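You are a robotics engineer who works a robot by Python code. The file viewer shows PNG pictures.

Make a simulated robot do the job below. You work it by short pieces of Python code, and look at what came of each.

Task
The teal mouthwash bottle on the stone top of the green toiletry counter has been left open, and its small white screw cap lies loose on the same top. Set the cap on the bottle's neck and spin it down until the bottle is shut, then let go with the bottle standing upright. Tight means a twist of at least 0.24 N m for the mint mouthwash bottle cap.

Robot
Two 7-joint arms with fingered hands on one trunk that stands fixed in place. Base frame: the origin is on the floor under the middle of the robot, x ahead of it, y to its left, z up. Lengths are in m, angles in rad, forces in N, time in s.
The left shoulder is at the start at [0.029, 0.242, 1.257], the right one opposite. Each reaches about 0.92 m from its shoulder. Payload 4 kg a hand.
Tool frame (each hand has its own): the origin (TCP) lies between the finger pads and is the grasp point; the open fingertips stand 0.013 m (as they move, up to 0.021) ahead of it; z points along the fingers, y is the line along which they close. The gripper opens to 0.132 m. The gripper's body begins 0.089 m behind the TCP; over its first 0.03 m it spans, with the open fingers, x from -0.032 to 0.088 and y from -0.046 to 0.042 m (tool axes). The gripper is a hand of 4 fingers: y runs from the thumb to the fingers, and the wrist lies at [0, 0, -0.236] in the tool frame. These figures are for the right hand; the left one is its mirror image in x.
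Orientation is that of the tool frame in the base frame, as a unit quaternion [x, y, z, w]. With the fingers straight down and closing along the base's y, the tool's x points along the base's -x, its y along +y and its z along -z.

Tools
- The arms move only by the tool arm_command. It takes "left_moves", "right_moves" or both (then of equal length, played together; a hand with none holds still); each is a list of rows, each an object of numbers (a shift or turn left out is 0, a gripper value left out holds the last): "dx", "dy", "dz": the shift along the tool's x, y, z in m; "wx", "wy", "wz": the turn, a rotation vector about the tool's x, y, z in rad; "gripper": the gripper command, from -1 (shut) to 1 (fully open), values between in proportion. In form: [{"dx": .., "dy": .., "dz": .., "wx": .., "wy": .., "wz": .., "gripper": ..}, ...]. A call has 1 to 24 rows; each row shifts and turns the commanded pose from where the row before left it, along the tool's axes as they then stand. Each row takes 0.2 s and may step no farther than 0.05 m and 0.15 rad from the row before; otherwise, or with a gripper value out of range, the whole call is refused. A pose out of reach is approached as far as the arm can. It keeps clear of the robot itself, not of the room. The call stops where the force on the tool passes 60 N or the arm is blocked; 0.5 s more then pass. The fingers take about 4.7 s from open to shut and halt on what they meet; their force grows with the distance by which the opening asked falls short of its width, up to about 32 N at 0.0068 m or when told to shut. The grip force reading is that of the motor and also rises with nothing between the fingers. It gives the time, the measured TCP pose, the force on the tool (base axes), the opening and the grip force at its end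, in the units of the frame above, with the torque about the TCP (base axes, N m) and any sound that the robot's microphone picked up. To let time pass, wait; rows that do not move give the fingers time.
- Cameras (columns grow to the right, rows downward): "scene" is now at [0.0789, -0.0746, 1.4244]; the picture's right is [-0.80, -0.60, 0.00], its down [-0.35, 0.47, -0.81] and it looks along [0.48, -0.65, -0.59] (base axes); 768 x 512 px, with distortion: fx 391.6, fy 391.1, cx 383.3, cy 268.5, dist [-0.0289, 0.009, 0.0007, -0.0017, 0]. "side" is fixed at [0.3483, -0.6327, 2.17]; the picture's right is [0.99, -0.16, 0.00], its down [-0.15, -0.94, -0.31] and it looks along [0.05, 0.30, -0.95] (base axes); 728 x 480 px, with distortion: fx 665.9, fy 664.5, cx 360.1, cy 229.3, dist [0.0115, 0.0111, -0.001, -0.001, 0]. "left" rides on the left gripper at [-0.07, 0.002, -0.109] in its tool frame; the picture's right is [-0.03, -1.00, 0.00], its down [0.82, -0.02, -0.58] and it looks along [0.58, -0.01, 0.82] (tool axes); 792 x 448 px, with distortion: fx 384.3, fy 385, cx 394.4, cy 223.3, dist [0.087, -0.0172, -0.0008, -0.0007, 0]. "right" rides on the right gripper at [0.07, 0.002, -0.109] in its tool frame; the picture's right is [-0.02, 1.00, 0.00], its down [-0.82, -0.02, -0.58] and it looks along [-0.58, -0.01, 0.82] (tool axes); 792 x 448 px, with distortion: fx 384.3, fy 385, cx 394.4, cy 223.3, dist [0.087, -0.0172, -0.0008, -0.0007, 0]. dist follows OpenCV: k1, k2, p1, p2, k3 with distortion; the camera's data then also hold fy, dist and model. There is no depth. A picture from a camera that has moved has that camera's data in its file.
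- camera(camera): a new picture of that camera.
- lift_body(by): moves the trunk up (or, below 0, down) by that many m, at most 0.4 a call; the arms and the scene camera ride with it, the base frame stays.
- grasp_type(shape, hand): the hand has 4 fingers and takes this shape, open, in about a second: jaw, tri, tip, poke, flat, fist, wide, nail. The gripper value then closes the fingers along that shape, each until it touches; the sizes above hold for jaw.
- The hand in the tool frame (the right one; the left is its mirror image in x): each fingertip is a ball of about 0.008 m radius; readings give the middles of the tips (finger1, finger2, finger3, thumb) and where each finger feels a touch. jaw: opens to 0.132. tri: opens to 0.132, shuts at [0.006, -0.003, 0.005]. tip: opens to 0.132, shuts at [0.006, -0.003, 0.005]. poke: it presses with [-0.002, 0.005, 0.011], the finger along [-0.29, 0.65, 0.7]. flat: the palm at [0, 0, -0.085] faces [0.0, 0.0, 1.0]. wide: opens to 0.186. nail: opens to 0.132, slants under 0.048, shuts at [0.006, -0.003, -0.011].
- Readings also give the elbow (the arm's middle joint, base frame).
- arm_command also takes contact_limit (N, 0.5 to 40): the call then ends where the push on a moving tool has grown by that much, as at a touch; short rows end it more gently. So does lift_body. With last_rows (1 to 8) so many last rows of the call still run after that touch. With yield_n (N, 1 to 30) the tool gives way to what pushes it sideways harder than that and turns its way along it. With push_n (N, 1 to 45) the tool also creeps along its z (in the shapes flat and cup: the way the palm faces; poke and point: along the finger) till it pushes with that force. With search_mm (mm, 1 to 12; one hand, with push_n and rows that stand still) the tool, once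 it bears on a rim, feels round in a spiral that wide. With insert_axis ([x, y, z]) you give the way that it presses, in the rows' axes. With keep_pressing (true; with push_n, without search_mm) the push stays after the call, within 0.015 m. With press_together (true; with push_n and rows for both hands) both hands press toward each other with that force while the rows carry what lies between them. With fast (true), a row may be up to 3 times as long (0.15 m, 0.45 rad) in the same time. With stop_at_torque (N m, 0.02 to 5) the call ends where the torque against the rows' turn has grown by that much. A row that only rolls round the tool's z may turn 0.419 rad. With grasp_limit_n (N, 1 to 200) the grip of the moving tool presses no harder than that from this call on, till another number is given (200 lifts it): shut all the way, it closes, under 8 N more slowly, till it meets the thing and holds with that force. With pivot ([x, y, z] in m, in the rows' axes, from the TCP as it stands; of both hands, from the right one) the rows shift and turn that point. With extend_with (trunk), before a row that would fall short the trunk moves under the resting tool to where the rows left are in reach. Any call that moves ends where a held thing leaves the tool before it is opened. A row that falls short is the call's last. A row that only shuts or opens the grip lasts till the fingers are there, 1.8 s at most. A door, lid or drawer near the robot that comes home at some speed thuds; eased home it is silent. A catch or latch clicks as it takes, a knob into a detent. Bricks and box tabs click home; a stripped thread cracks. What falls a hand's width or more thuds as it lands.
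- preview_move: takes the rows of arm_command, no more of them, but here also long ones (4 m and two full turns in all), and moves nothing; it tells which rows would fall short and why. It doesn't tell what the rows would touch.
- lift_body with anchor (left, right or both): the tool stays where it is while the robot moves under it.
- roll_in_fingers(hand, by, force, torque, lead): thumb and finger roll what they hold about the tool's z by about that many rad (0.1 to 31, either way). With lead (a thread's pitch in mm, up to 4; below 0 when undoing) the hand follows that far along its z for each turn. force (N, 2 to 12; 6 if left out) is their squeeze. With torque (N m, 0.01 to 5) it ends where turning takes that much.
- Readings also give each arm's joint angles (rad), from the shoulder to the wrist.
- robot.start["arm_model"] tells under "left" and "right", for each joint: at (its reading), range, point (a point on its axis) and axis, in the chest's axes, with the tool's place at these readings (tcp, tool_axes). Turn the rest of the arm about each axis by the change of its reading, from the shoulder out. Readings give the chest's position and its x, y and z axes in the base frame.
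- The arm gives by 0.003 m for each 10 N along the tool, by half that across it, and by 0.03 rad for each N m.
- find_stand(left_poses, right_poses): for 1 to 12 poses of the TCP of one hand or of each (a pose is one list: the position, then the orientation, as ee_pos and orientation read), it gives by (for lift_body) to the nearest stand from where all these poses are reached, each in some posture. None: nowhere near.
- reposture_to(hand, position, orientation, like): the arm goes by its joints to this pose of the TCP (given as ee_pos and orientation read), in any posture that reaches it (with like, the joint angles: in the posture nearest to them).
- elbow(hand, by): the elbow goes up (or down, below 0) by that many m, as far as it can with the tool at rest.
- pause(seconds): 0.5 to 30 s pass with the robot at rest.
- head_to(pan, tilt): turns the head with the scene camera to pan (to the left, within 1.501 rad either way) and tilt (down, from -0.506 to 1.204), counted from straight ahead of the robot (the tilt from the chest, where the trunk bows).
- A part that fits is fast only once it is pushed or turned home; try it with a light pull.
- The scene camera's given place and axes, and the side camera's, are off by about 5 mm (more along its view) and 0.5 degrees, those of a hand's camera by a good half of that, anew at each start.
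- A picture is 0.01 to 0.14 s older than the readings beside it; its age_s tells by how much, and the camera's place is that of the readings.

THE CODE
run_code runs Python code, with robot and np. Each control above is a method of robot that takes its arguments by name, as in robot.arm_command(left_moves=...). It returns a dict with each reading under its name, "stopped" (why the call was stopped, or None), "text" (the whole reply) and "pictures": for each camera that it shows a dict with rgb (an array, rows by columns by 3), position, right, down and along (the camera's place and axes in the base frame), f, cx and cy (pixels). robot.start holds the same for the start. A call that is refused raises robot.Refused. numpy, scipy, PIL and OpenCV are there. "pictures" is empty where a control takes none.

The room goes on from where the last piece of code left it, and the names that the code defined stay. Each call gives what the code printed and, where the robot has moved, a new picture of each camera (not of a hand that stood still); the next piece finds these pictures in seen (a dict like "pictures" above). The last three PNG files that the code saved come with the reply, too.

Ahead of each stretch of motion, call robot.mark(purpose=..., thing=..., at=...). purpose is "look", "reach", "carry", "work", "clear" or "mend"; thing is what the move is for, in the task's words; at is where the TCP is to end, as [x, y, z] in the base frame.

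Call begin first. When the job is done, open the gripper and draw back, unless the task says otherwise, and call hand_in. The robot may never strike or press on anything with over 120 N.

Request:
begin()

```text
The code runs in /workdir/runs/start0.
clock: 0.0
left_ee_pos: [0.4709, -0.0108, 1.1995]
left_orientation: [0.0, 1.0, 0.0, 0.0]
left_force: [0.0, 0.7, 0.3]
left_wrist_torque: [0.02, 0.03, 0.02]
left_width: 0.1319
left_grasp_force: 0.0
left_shape: jaw
left_fingertips: [[-0.0168, 0.0738, 0.0049], [0.0175, 0.0737, 0.0049], [0.0185, -0.0736, 0.0051], [-0.0183, -0.074, 0.0056]]
left_joint angles: [1.7, 0.171, -1.176, 1.501, -1.497, 1.986, -0.206]
left_elbow: [0.3817, 0.2776, 1.3025]
right_ee_pos: [0.4256, -0.4611, 1.2344]
right_orientation: [0.001, 1.0, 0.0, 0.0]
right_force: [0.1, 0.6, 0.2]
right_wrist_torque: [0.05, 0.0, -0.02]
right_width: 0.1318
right_grasp_force: 0.0
right_shape: jaw
right_fingertips: [[0.0181, 0.0749, 0.0043], [-0.018, 0.0742, 0.0057], [-0.0183, -0.0743, 0.0049], [0.0184, -0.0739, 0.0054]]
right_joint angles: [-0.133, 2.313, 0.162, 1.681, -0.846, 1.452, 1.765]
right_elbow: [0.0994, -0.4997, 1.4918]
trunk travel left (down, up): [-0.483, 0.272]
chest position: [0.0102, -0.0009, 1.2556]
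chest axes: [[0.9994, 0.0, -0.0343], [0.0, 1.0, 0.0001], [0.0343, 0.0, 0.9994]]
head pan, tilt: [-0.93, 0.628]
at 0 s; pictures: scene, right, left, side
```

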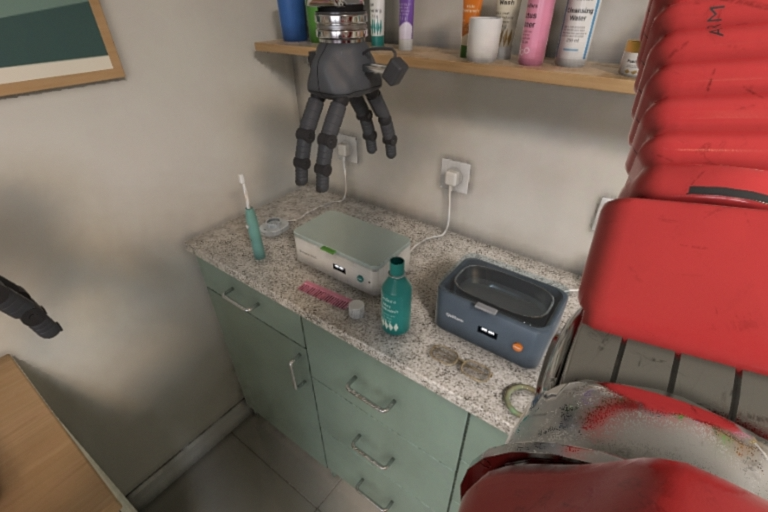

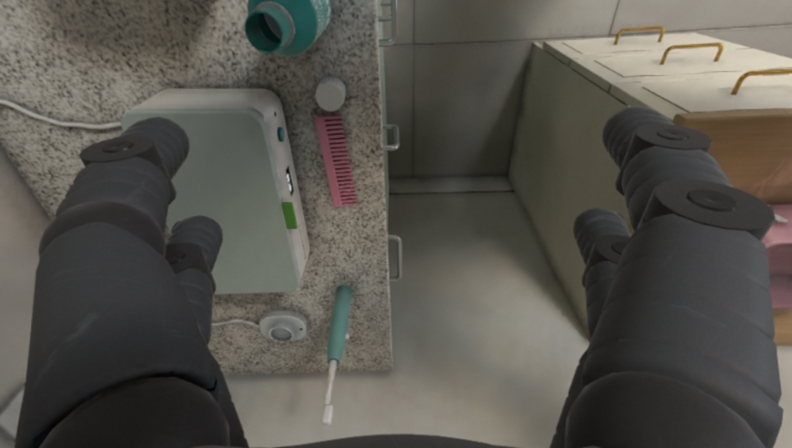

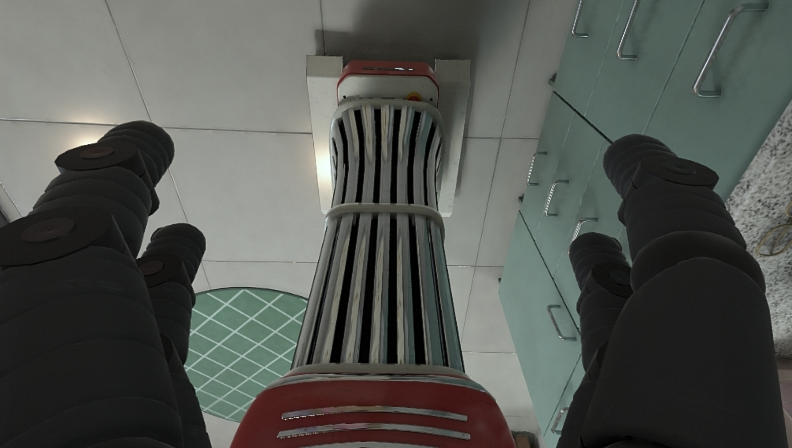

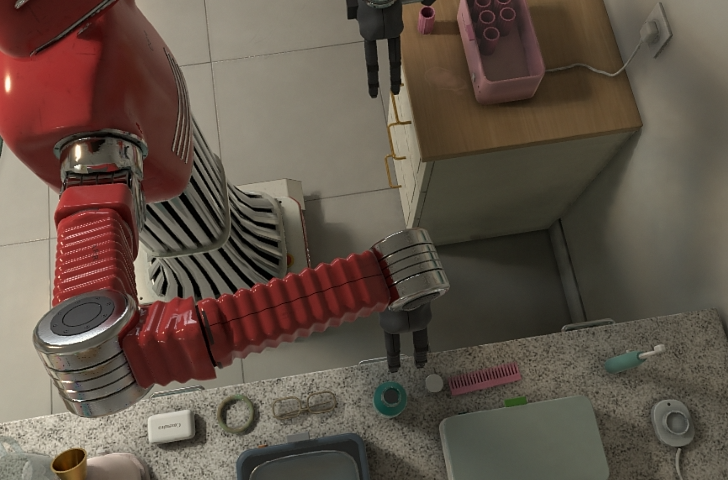

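```python
import cv2, json
from PIL import Image
st=robot.start
print(st.keys())
for k,v in st['pictures'].items():
    print(k,{a:(b if a!='rgb' else b.shape) for a,b in v.items()})
print(st['arm_model'])
def crop(p,box,s,name):
    im=Image.fromarray(p['rgb']).crop(box); im=im.resize((im.width*s,im.height*s),Image.BICUBIC); im.save(name)
P=st['pictures']
crop(P['scene'],(330,240,430,350),8,'a.png')
crop(P['right'],(230,0,370,130),7,'b.png')
crop(P['side'],(360,355,460,430),9,'c.png')
```

```text
dict_keys(['stopped', 'text', 'clock', 'left_ee_pos', 'left_orientation', 'left_force', 'left_wrist_torque', 'left_width', 'left_grasp_force', 'left_shape', 'left_fingertips', 'left_joint angles', 'left_elbow', 'right_ee_pos', 'right_orientation', 'right_force', 'right_wrist_torque', 'right_width', 'right_grasp_force', 'right_shape', 'right_fingertips', 'right_joint angles', 'right_elbow', 'trunk travel left (down, up)', 'chest position', 'chest axes', 'head pan, tilt', 'pictures', 'arm_model'])
scene {'position': array([ 0.0789, -0.0746,  1.4244]), 'right': array([-8.016e-01, -5.979e-01,  6.000e-04]), 'down': array([-0.3517,  0.4707, -0.8092]), 'along': array([ 0.4835, -0.6488, -0.5876]), 'f': 391.6, 'cx': 383.3, 'cy': 268.5, 'fy': 391.1, 'dist': array([-0.0289,  0.009 ,  0.0007, -0.0017,  0.    ]), 'model': 'radial', 'age_s': 0.095, 'rgb': (512, 768, 3)}
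right {'position': array([ 0.356 , -0.4572,  1.3437]), 'right': array([ 2.610e-02,  9.997e-01, -1.000e-04]), 'down': array([ 0.8152, -0.0213,  0.5787]), 'along': array([ 0.5785, -0.0152, -0.8155]), 'f': 384.3, 'cx': 394.4, 'cy': 223.3, 'fy': 385.0, 'dist': array([ 0.087 , -0.0172, -0.0008, -0.0007,  0.    ]), 'model': 'radial', 'age_s': 0.115, 'rgb': (448, 792, 3)}
left {'position': array([ 0.5402, -0.009 ,  1.3073]), 'right': array([ 2.500e-02, -9.997e-01, -5.000e-04]), 'down': array([-0.8156, -0.0208,  0.5782]), 'along': array([-0.578 , -0.014 , -0.8159]), 'f': 384.3, 'cx': 394.4, 'cy': 223.3, 'fy': 385.0, 'dist': array([ 0.087 , -0.0172, -0.0008, -0.0007,  0.    ]), 'model': 'radial', 'age_s': 0.109, 'rgb': (448, 792, 3)}
side {'position': array([ 0.3483, -0.6327,  2.17  ]), 'right': array([ 0.9879, -0.1554,  0.    ]), 'down': array([-0.1479, -0.9404, -0.3063]), 'along': array([ 0.0476,  0.3026, -0.9519]), 'f': 665.9, 'cx': 360.1, 'cy': 229.3, 'fy': 664.5, 'dist': array([ 0.0115,  0.0111, -0.001 , -0.001 ,  0.    ]), 'model': 'radial', 'age_s': 0.105, 'rgb': (480, 728, 3)}
{'left': {'at': [1.7003, 0.17139, -1.17688, 1.50098, -1.49802, 1.98531, -0.20682], 'range': [[-1.15192, 2.96706], [-0.40143, 2.56563], [-2.56563, 2.56563], [0.03491, 2.51327], [-2.86234, 2.86234], [-2.00713, 2.00713], [-3.00197, 3.00197]], 'point': [[0.019, 0.1705, 0.0015], [0.019, 0.2425, 0.0015], [0.1226, 0.2605, 0.0151], [0.3677, 0.2747, 0.0591], [0.4157, 0.1883, 0.1049], [0.4543, -0.0105, 0.1957], [0.4562, -0.0105, 0.1407]], 'axis': [[0.0, -1.0, 0.0001], [-0.13, 0.0001, 0.9915], [-0.977, -0.1705, -0.1281], [0.1849, -0.3783, -0.907], [-0.174, 0.8958, -0.409], [0.9781, 0.2054, 0.0336], [-0.0343, 0.0, 0.9994]], 'slides': [False, False, False, False, False, False, False], 'tcp': [0.4624, -0.0105, -0.0405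], 'tool_axes': [[-0.9994, -0.0001, -0.0343], [-0.0001, 1.0, 0.0], [0.0343, 0.0, -0.9994]]}, 'right': {'at': [-0.13352, 2.31343, 0.16284, 1.68023, -0.84683, 1.45159, 1.76383], 'range': [[-1.15192, 2.96706], [-0.40143, 2.56563], [-2.56563, 2.56563], [0.03491, 2.51327], [-2.86234, 2.86234], [-2.00713, 2.00713], [-3.00197, 3.00197]], 'point': [[0.019, -0.1704, 0.0015], [0.019, -0.2423, 0.0015], [0.0284, -0.3205, 0.0726], [0.0812, -0.4994, 0.2381], [0.1895, -0.5019, 0.2497], [0.4066, -0.4598, 0.2308], [0.4085, -0.4598, 0.1759]], 'axis': [[0.0, -1.0, 0.0001], [-0.9912, 0.0, 0.1323], [0.0894, -0.7367, 0.6703], [-0.0646, 0.6673, 0.742], [0.9782, 0.1894, -0.0852], [-0.1907, 0.9816, -0.0067], [0.0346, -0.0001, -0.9994]], 'slides': [False, False, False, False, False, False, False], 'tcp': [0.4148, -0.4599, -0.0054], 'tool_axes': [[-0.9994, 0.001, -0.0346], [0.001, 1.0, -0.0001], [0.0346, -0.0001, -0.9994]]}}
at 0 s; pictures: a.png, b.png, c.png
```

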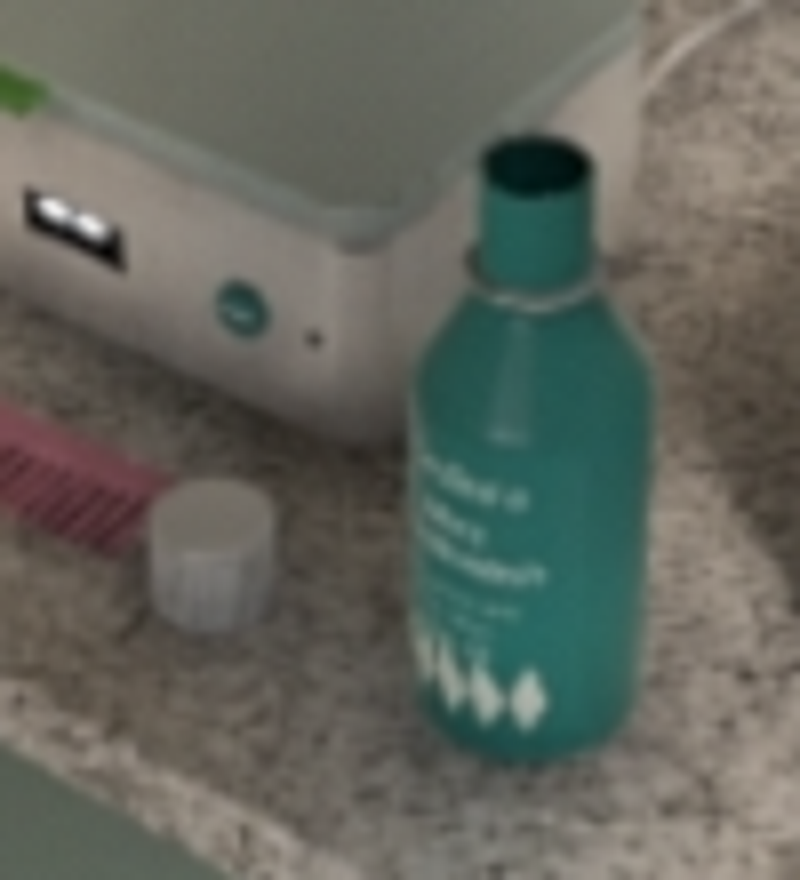

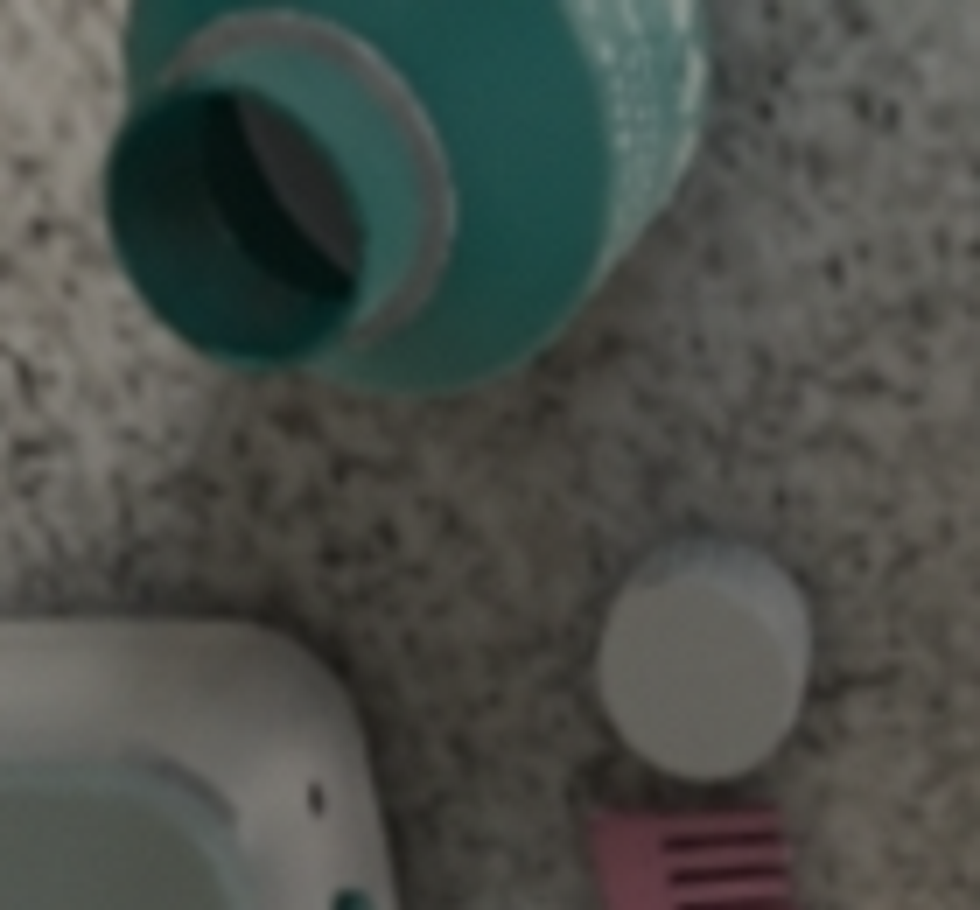

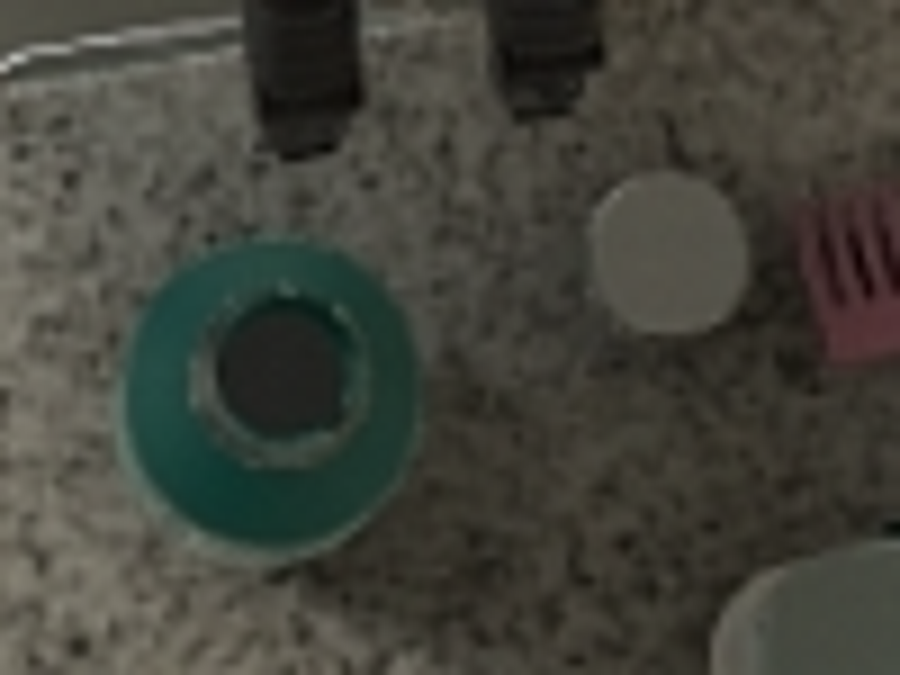

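```python
from scipy.spatial.transform import Rotation as Rot
def Kof(p): return np.array([[p['f'],0,p['cx']],[0,p.get('fy',p['f']),p['cy']],[0,0,1.]])
def ray(p,uv):
    n=cv2.undistortPoints(np.array([[uv]],float),Kof(p),np.array(p['dist'],float))[0,0]
    d=n[0]*np.array(p['right'])+n[1]*np.array(p['down'])+np.array(p['along'])
    return np.array(p['position'],float),d/np.linalg.norm(d)
def proj(p,X):
    X=np.atleast_2d(X)-np.array(p['position'])
    C=np.stack([X@np.array(p['right']),X@np.array(p['down']),X@np.array(p['along'])],1)
    uv,_=cv2.projectPoints(C,np.zeros(3),np.zeros(3),Kof(p),np.array(p['dist'],float))
    return uv[:,0]
def tri(rs):
    A=np.zeros((3,3));b=np.zeros(3)
    for o,d in rs:
        M=np.eye(3)-np.outer(d,d);A+=M;b+=M@o
    X=np.linalg.solve(A,b)
    return X,[round(float(np.linalg.norm(np.cross(X-o,d))),4) for o,d in rs]
def onz(p,uv,z):
    o,d=ray(p,uv);return o+d*(z-o[2])/d[2]
np.set_printoptions(precision=4,suppress=True)
S=lambda x,y:(330+x/8-.5,240+y/8-.5)
Rr=lambda x,y:(230+x/7-.5,y/7-.5)
D=lambda x,y:(360+x/9-.5,355+y/9-.5)
for nm,a,b,c in [('neck',S(537,166),Rr(236,225),D(288,366)),('cap',S(213,518),Rr(697,680),D(670,254))]:
    ra,rb,rc=ray(P['scene'],a),ray(P['right'],b),ray(P['side'],c)
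    print(nm,tri([ra,rb,rc]),tri([ra,rb]),tri([ra,rc]),tri([rb,rc]),sep='\n  ')
# comb corners
print('comb',tri([ray(P['scene'],(299,288)),ray(P['right'],(356,205)),ray(P['side'],(517,363))]))
print('counter corner',tri([ray(P['scene'],(185,243)),ray(P['right'],(391,370)),ray(P['side'],(718,309))]))
crop(P['scene'],(160,150,600,450),3,'a.png')
crop(P['side'],(200,280,728,480),3,'c.png')
```

```text
neck
  (array([ 0.4114, -0.5622,  1.0129]), [0.0017, 0.0039, 0.0028])
  (array([ 0.4081, -0.5568,  1.0193]), [0.0, 0.0])
  (array([ 0.413 , -0.5645,  1.013 ]), [0.0003, 0.0003])
  (array([ 0.4128, -0.5639,  0.9955]), [0.001, 0.001])
cap
  (array([ 0.5029, -0.544 ,  0.8711]), [0.002, 0.004, 0.0027])
  (array([ 0.4982, -0.5394,  0.8788]), [0.0013, 0.0013])
  (array([ 0.504 , -0.5465,  0.8707]), [0.0008, 0.0008])
  (array([ 0.5077, -0.5443,  0.8497]), [0.0006, 0.0006])
comb (array([ 0.6739, -0.5306,  0.8431]), [0.0054, 0.0058, 0.003])
counter corner (array([ 1.1019, -0.4886,  0.8342]), [0.0083, 0.0068, 0.0021])
at 0 s; pictures: a.png, c.png
```

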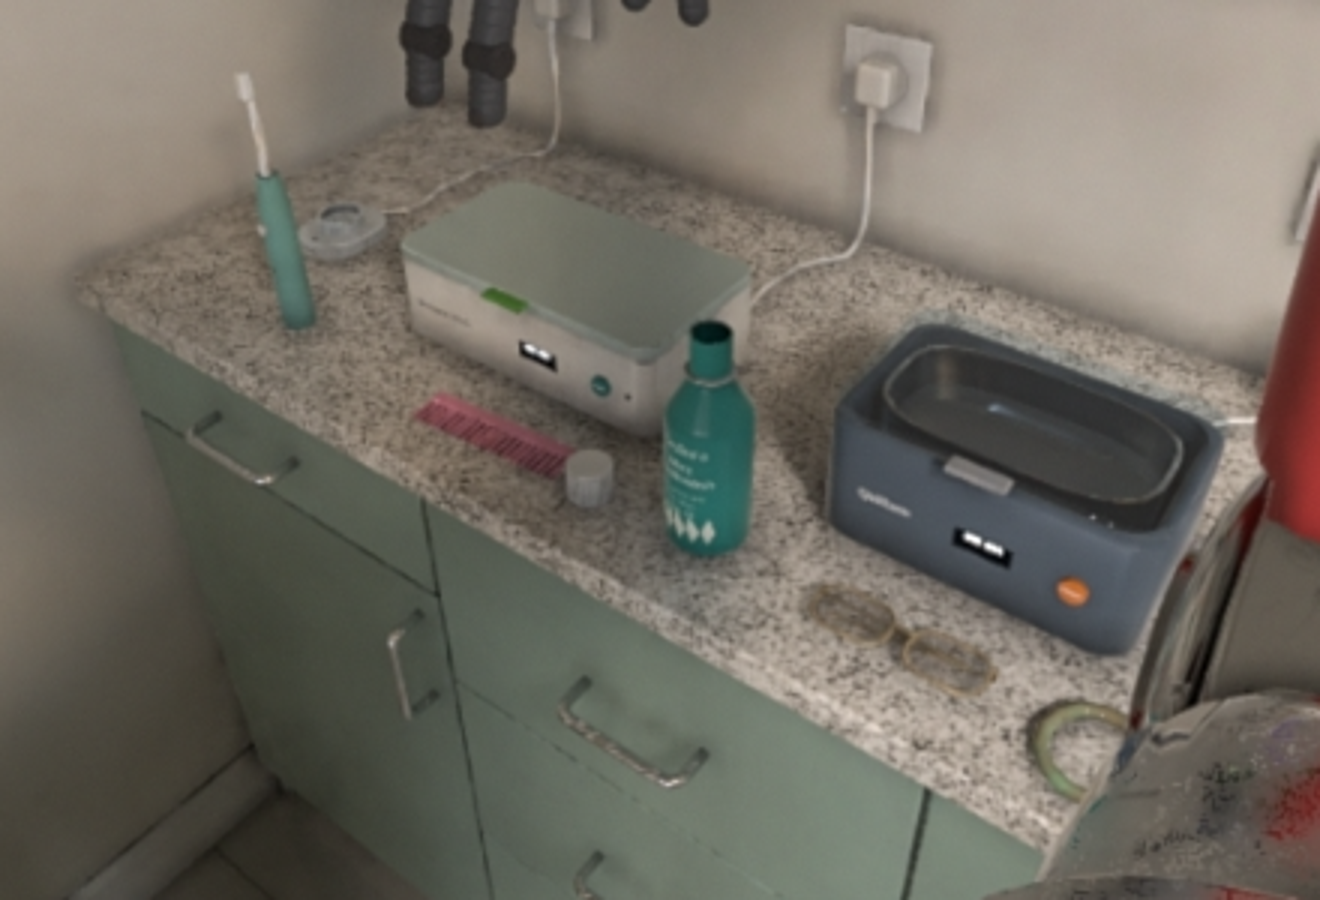

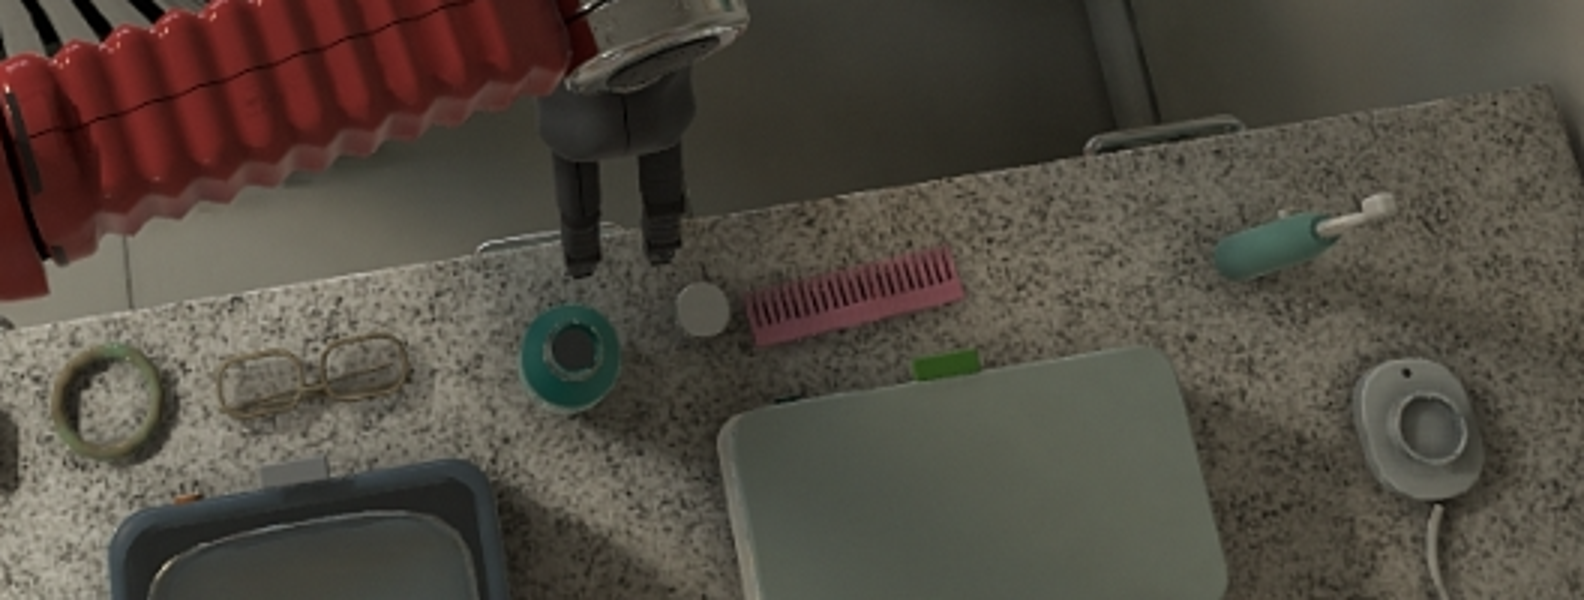

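```python
print('box front-near top corner',tri([ray(P['scene'],(375,269)),ray(P['right'],(260,115)),ray(P['side'],(443,420))]))
print('box far front top corner',tri([ray(P['scene'],(294,231)),ray(P['right'],(297,290)),ray(P['side'],(588,397))]))
print('blue box top corner',tri([ray(P['scene'],(439,285)),ray(P['side'],(361,436))]))
for uv in [(200,389),(360,365),(440,352),(560,332)]: print('edge',onz(P['side'],uv,0.843))
for uv in [(449,380),(452,395)]: print('comb',onz(P['side'],uv,0.846))
for uv in [(335,398),(273,410)]: print('glasses',onz(P['side'],uv,0.85))
for uv in [(421,162),(641,127)]: print('cabinet',[onz(P['side'],uv,z) for z in (0.7,0.8)])
print('cab corner',tri([ray(P['scene'],(10,354)),ray(P['side'],(641,127))]))
def quatL(phi,tilt,flip=False):
    z=np.array([np.cos(tilt)*np.sin(phi),-np.cos(tilt)*np.cos(phi),-np.sin(tilt)])
    y=np.array([np.cos(phi),np.sin(phi),0.])
    if flip:y=-y
    x=np.cross(y,z)
    return Rot.from_matrix(np.stack([x,y,z],1))
def quatR(a):
    x=np.array([np.cos(a),np.sin(a),0]);z=np.array([0,0,-1.]);return Rot.from_matrix(np.stack([x,np.cross(z,x),z],1))
print(quatL(0.4,0).as_matrix())
for phi in (0.0,0.2,0.4,0.6):
  for tilt in (0,0.2,0.35):
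    r=robot.find_stand(left_poses=[[0.411,-0.562,0.915]+list(quatL(phi,tilt).as_quat())],right_poses=[[0.411,-0.562,1.01]+list(quatR(0).as_quat())])
    print(phi,tilt,r['text'])
```

```text
box front-near top corner (array([ 0.5035, -0.6137,  0.9231]), [0.0015, 0.0042, 0.0033])
box far front top corner (array([ 0.7678, -0.6176,  0.9264]), [0.0047, 0.0041, 0.0012])
blue box top corner (array([ 0.3512, -0.6214,  0.9481]), [0.0007, 0.0007])
edge [ 0.0572 -0.485   0.843 ]
edge [ 0.3709 -0.4881  0.843 ]
edge [ 0.531  -0.4876  0.843 ]
edge [ 0.7749 -0.4858  0.843 ]
comb [ 0.5375 -0.5439  0.846 ]
comb [ 0.5377 -0.5727  0.846 ]
glasses [ 0.3136 -0.5433  0.85  ]
glasses [ 0.1932 -0.5469  0.85  ]
cabinet [array([ 0.5924, -0.0204,  0.7   ]), array([ 0.5758, -0.062 ,  0.8   ])]
cabinet [array([ 1.1383, -0.0131,  0.7   ]), array([ 1.0845, -0.0552,  0.8   ])]
cab corner (array([ 1.1034, -0.0425,  0.7611]), [0.0036, 0.0036])
[[ 0.      0.9211  0.3894]
 [ 0.      0.3894 -0.9211]
 [-1.      0.      0.    ]]
0.0 0 by: None
0.0 0.2 by: None
0.0 0.35 by: None
0.2 0 by: None
0.2 0.2 by: None
0.2 0.35 by: None
0.4 0 by: None
0.4 0.2 by: None
0.4 0.35 by: None
0.6 0 by: None
0.6 0.2 by: None
0.6 0.35 by: None
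at 0 s; pictures: scene, side
```

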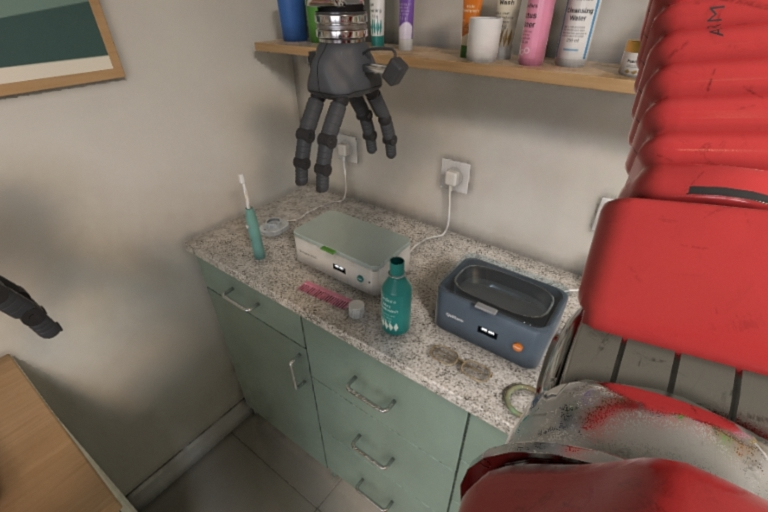

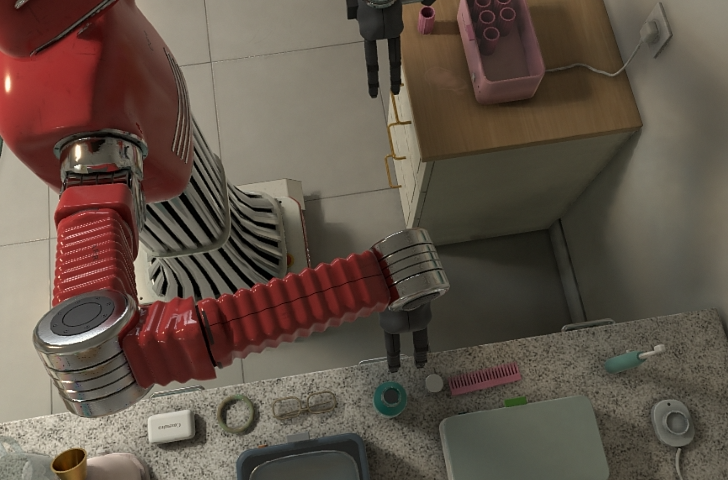

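```python
from scipy.optimize import least_squares, minimize
AM=st['arm_model']
def fk(h,q,chest=None,pts=False):
    m=AM[h];R=np.eye(3);t=np.zeros(3);ps=[]
    for i in range(7):
        p=np.array(m['point'][i]);a=np.array(m['axis'][i]);a=a/np.linalg.norm(a)
        ps.append(R@p+t)
        Ri=Rot.from_rotvec(a*(q[i]-m['at'][i])).as_matrix()
        t=R@(p-Ri@p)+t;R=R@Ri
    T=R@np.array(m['tcp'])+t;A=R@np.array(m['tool_axes']).T
    c=chest or st
    C=np.array(c['chest axes']).T;cp=np.array(c['chest position'])
    if pts: return [C@p+cp for p in ps]
    return C@T+cp,C@A
for h in('left','right'):
    print(fk(h,st[h+'_joint angles']),st[h+'_ee_pos'],fk(h,st[h+'_joint angles'],pts=True)[3],st[h+'_elbow'])
```

```text
(array([ 0.4706, -0.0115,  1.1994]), array([[-1.    , -0.    , -0.0012],
       [-0.    ,  1.    , -0.0003],
       [ 0.0012, -0.0002, -1.    ]])) [0.4709, -0.0108, 1.1995] [0.3797 0.2737 1.302 ] [0.3817, 0.2776, 1.3025]
(array([ 0.4241, -0.4607,  1.2357]), array([[-1.    ,  0.0023, -0.0009],
       [ 0.0023,  1.    ,  0.0009],
       [ 0.0009,  0.001 , -1.    ]])) [0.4256, -0.4611, 1.2344] [ 0.0994 -0.5004  1.4906] [0.0994, -0.4997, 1.4918]
at 0 s; pictures: none, as the robot has not moved
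```

```python
rng=np.random.default_rng(0)
def ikpos(h,X,chest,n=10):
    lo,hi=np.array(AM[h]['range']).T
    best=None
    for k in range(n):
        q0=np.array(AM[h]['at']) if k==0 else rng.uniform(lo,hi)
        def f(q):
            T,A=fk(h,q,chest);return np.r_[T-X,0.2*A[2,1]]
        r=least_squares(f,np.clip(q0,lo+.03,hi-.03),bounds=(lo+.02,hi-.02),max_nfev=60)
        if best is None or r.cost<best.cost:best=r
    return best
for dz in (0,-0.1,-0.2,-0.3):
    ch={'chest axes':st['chest axes'],'chest position':np.array(st['chest position'])+[0,0,dz]}
    b=ikpos('left',np.array([0.411,-0.562,0.93]),ch,3)
    print(dz,b.fun,b.x,fk('left',b.x,ch)[1][:,2])
for y in (-0.56,-0.53,-0.5,-0.47,-0.44):
  for phi in (0.0,0.3):
    r=robot.find_stand(left_poses=[[0.411,y,0.93]+list(quatL(phi,0.1).as_quat())])
    print(y,phi,r['text'])
```

```text
0 [-0.0222  0.1017  0.0191 -0.0003] [ 0.8999 -0.3814 -1.5954  0.9755 -0.9707 -0.0535 -2.8431] [ 0.1992 -0.9702 -0.1377]
-0.1 [-0.0154  0.0903  0.0091  0.    ] [ 1.0671 -0.3814 -1.5538  1.0549 -2.0002  0.0358 -1.6829] [ 0.1183 -0.9888 -0.0914]
-0.2 [-0.0106  0.0843  0.0035  0.    ] [ 1.2832 -0.3814 -1.5504  1.1369 -2.5237  0.0738 -0.9458] [ 0.0984 -0.9934 -0.0589]
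-0.3 [-0.0085  0.0823  0.0006 -0.    ] [ 1.5355 -0.3814 -1.5506  1.167  -2.4971  0.0758 -0.7208] [ 0.0804 -0.9962 -0.0331]
-0.56 0.0 by: None
-0.56 0.3 by: None
-0.53 0.0 by: None
-0.53 0.3 by: None
-0.5 0.0 by: None
-0.5 0.3 by: None
-0.47 0.0 by: -0.3
-0.47 0.3 by: None
-0.44 0.0 by: -0.3
-0.44 0.3 by: -0.4
at 0 s; pictures: scene, side
```

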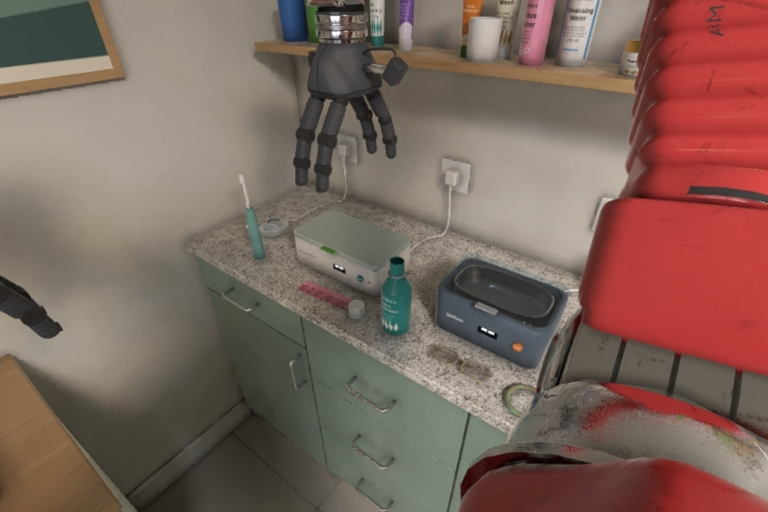

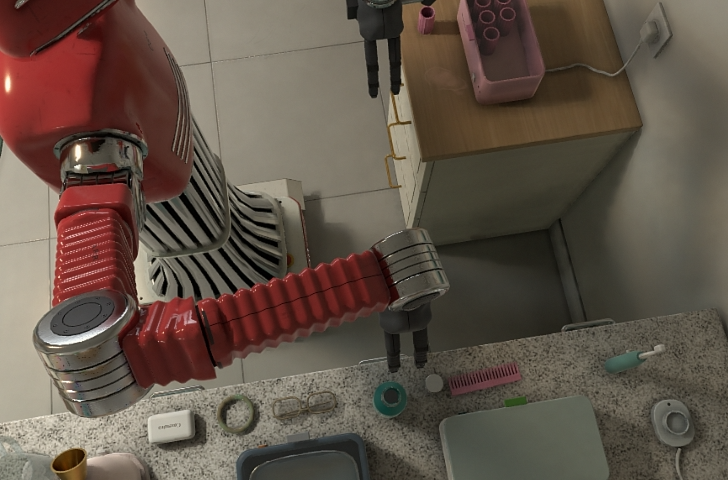

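```python
cur=dict(st); LOG=[]; PICS=[('start',st)]
def pose(h,r=None):
    r=r or cur
    return np.array(r[h+'_ee_pos'],float),Rot.from_quat(r[h+'_orientation'])
def g_of(w): return 2*w/0.132-1
def ease(n,ramp=3):
    v=np.array([min(1,(i+1)/(ramp+1),(n-i)/(ramp+1)) for i in range(n)]);return np.cumsum(v)/v.sum()
def rows_from(p0,R0,path,grip=None):
    rows=[];p,R=p0,R0
    for k,(pn,Rn) in enumerate(path):
        d=R.inv().apply(pn-p);w=(R.inv()*Rn).as_rotvec()
        row=dict(zip(('dx','dy','dz','wx','wy','wz'),map(float,np.r_[d,w])))
        if grip is not None: row['gripper']=float(grip if np.isscalar(grip) else grip[k])
        rows.append(row);p,R=pn,Rn
    return rows
def yaw(R):
    x=R.as_matrix()[:,0];return np.arctan2(x[1],x[0])
def show(r,h='right'):
    print('t',r['clock'],'stopped',r['stopped'])
    p,R=pose(h,r)
    print(' pos',p,'yaw',round(np.degrees(yaw(R)),1),'z',R.as_matrix()[:,2])
    for k in('force','wrist_torque','width','grasp_force','fingertips','joint angles','elbow'): print(' ',k,r[h+'_'+k])
def do(name,**kw):
    global cur
    r=robot.arm_command(**kw);cur={**cur,**r};PICS.append((name,r));return r
p0,R0=pose('right');a0=yaw(R0)%(2*np.pi);a1=np.radians(362)
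p1=np.array([0.502,-0.542,1.03])
s=ease(24,2)
path=[(p0+(p1-p0)*u,quatR(a0+(a1-a0)*u)) for u in s]
rows=rows_from(p0,R0,path,g_of(0.046))
print(max(abs(r['wz']) for r in rows))
print(robot.preview_move(right_moves=rows)['text'])
path2=[(p0+(p1-p0)*u,quatR(a0+(a1-a0)*u)) for u in (.33,.66,1)]+[(np.array([0.502,-0.542,0.86]),quatR(a1)),(np.array([0.502,-0.542,1.05]),quatR(a1+.3)),(np.array([0.411,-0.562,1.05]),quatR(a1+.8)),(np.array([0.411,-0.562,1.01]),quatR(a1+.8))]+[(np.array([0.411,-0.562,1.01]),quatR(a1+.8-k)) for k in range(1,6)]
print(robot.preview_move(right_moves=rows_from(p0,R0,path2))['text'])
```

```text
0.14447723808922883
every row is in reach
right fingertips at the last pose, as now bent (base frame): [[0.521, -0.614, 1.027], [0.485, -0.615, 1.027], [0.48, -0.468, 1.027], [0.516, -0.466, 1.027]]
every row is in reach
right fingertips at the last pose, as now bent (base frame): [[0.463, -0.507, 1.007], [0.482, -0.538, 1.007], [0.356, -0.615, 1.007], [0.337, -0.584, 1.007]]
at 0 s; pictures: scene, side
```

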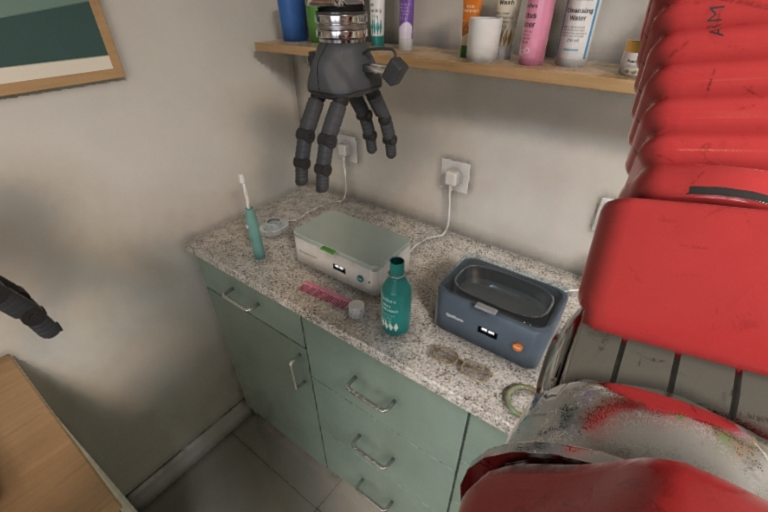

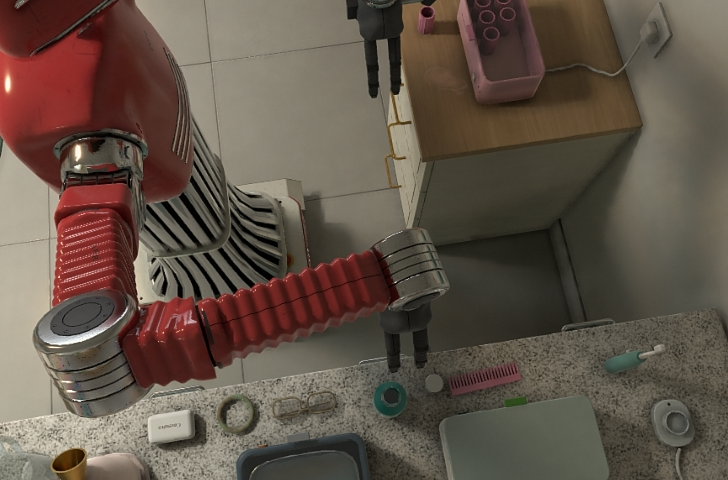

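```python
V={}
def snap(name,cams=('scene','right','side'),n=4):
    out={}
    for c in cams:
        ps=[robot.camera(camera=c)['pictures'][c] for _ in range(n)]
        p=dict(ps[-1]);p['rgb']=np.mean([q['rgb'] for q in ps],0).round().astype(np.uint8);out[c]=p
    out['state']=dict(cur);V[name]=out;return out
snap('start')
robot.mark(purpose='reach',thing='white screw cap',at=[0.502,-0.542,0.862])
r=do('hover',right_moves=rows);show(r)
v=snap('hover')
crop(v['scene'],(270,130,470,350),4,'a.png')
crop(v['right'],(200,0,600,448),2,'b.png')
```

```text
t 5.8 stopped None
 pos [ 0.5005 -0.5405  1.0305] yaw 1.7 z [-0.0019 -0.004  -1.    ]
  force [-0.8, 0.3, 0.1]
  wrist_torque [-0.02, 0.0, 0.01]
  width 0.0451
  grasp_force 0.1
  fingertips [[0.0178, 0.03, 0.0046], [-0.0175, 0.0303, 0.0047], [-0.018, -0.0294, 0.0046], [0.0177, -0.0308, 0.0053]]
  joint angles [-0.827, 2.061, 0.552, 1.415, -1.194, 1.272, -1.487]
  elbow [0.1849, -0.5463, 1.3529]
at 6 s; pictures: scene, right, side, a.png, b.png
```

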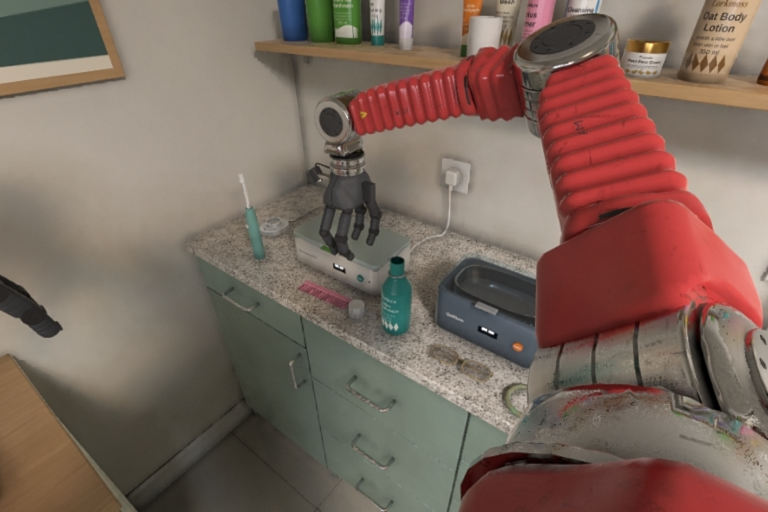

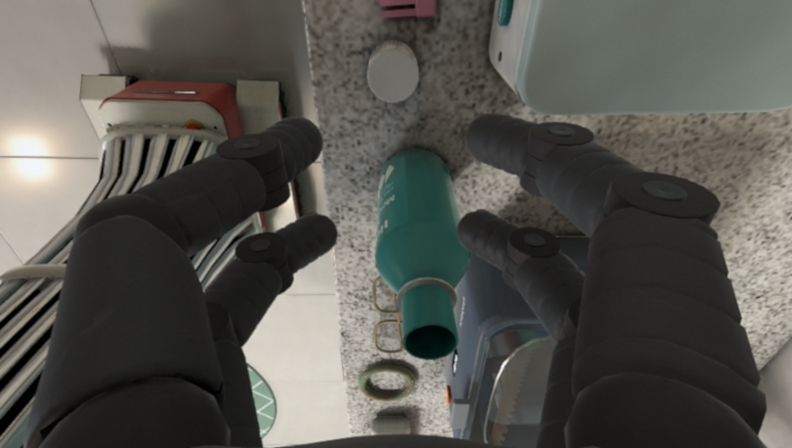

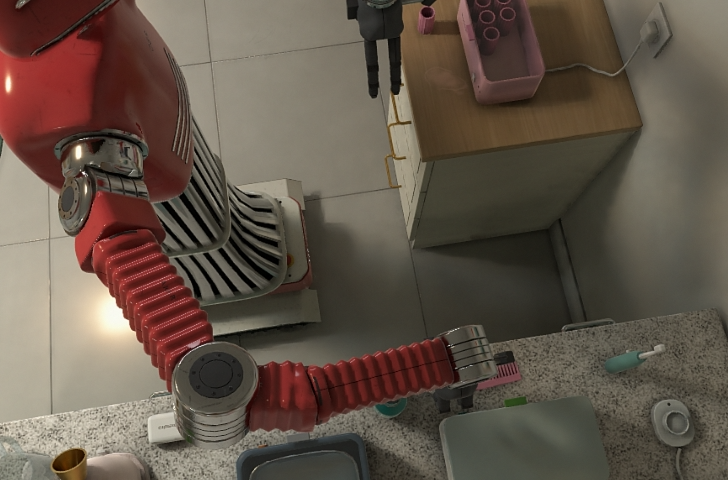

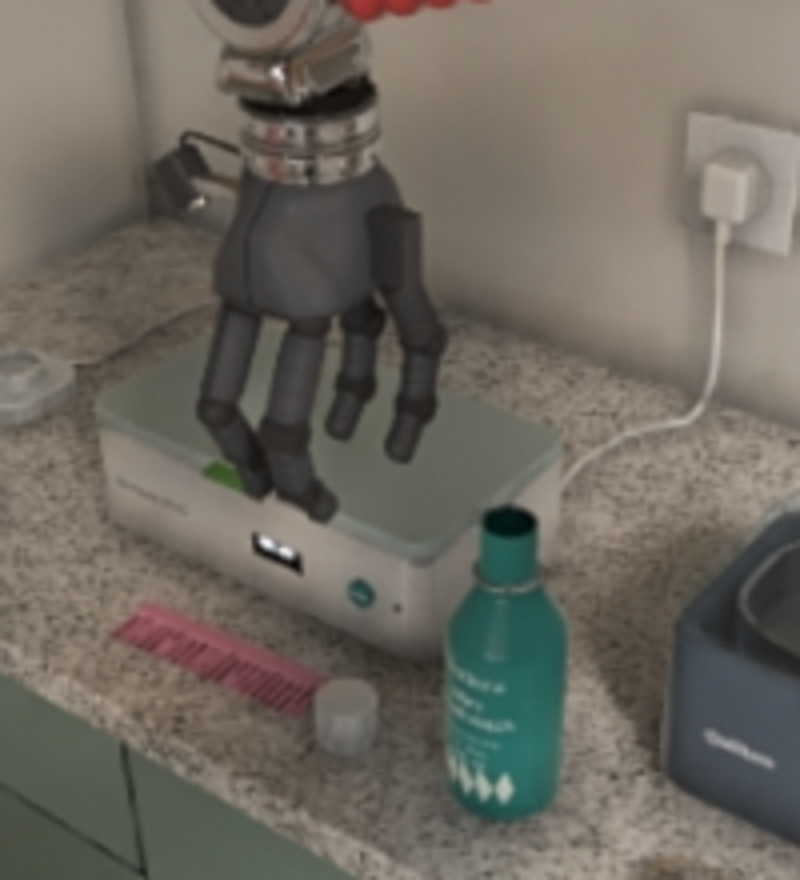

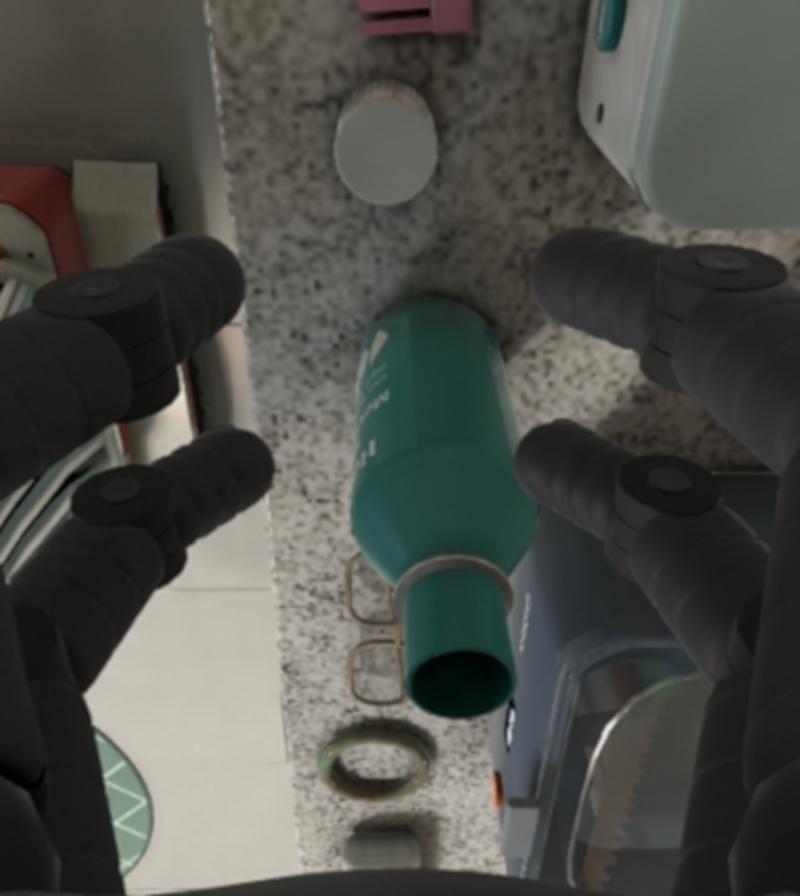

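```python
def circ(c,r,n=72,a0=0,a1=2*np.pi):
    t=np.linspace(a0,a1,n,endpoint=False);return np.array(c)+r*np.stack([np.cos(t),np.sin(t),0*t],1)
def sph(p,c,r,n=48):
    d=np.array(c)-p['position'];L=np.linalg.norm(d);d=d/L;u=np.array(p['right'])-d*(d@p['right']);u/=np.linalg.norm(u);w=np.cross(d,u)
    t=np.linspace(0,2*np.pi,n,endpoint=False)
    return c-d*r*r/L+r*np.sqrt(1-r*r/L/L)*(np.outer(np.cos(t),u)+np.outer(np.sin(t),w))
def over(p,box,s,curves,name=None,pts=None,gam=1):
    im=Image.fromarray(p['rgb']).crop(box); im=np.array(im.resize((im.width*s,im.height*s),Image.BICUBIC))
    im=(255*(im/255.)**gam).astype(np.uint8)
    for X in curves:
        for u in proj(p,X):
            cv2.circle(im,(int(round((u[0]-box[0]+.5)*s-.5)),int(round((u[1]-box[1]+.5)*s-.5))),1,(255,0,0),-1)
    if pts is not None:
        for u in pts: cv2.circle(im,(int(round((u[0]-box[0]+.5)*s-.5)),int(round((u[1]-box[1]+.5)*s-.5))),1,(255,255,0),-1)
    if name: Image.fromarray(im).save(name)
    return im
def tips(state):
    p,R=pose('right',state);return p+R.apply(np.array(state['right_fingertips']))
H=V['hover']['right'];H0=V['start']['right']
neck,e=tri([ray(H0,Rr(236,225)),ray(H,(200+461/2-.5,683/2-.5))]);print(neck,e)
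cap,e=tri([ray(H0,Rr(697,680)),ray(H,(200+386/2-.5,152/2-.5))]);print(cap,e)
over(H,(260,20,540,380),4,[circ(neck,.0135),circ(cap,.017)]+[sph(H,t,.008) for t in tips(V['hover']['state'])],'a.png',gam=.7)
over(H0,(100,0,700,280),3,[circ(neck,.0135),circ(cap,.017)]+[sph(H0,t,.008) for t in tips(V['start']['state'])],'b.png',gam=.7)
Sx=V['hover']['scene']
_=over(Sx,(310,210,430,345),8,[circ(neck,.0135),circ(cap,.017)]+[sph(Sx,t,.008) for t in tips(V['hover']['state'])],'c.png',gam=.7)
```

```text
[ 0.4088 -0.5584  1.0144] [0.0001, 0.0001]
[ 0.501  -0.5394  0.8735] [0.0003, 0.0003]
at 6 s; pictures: a.png, b.png, c.png
```

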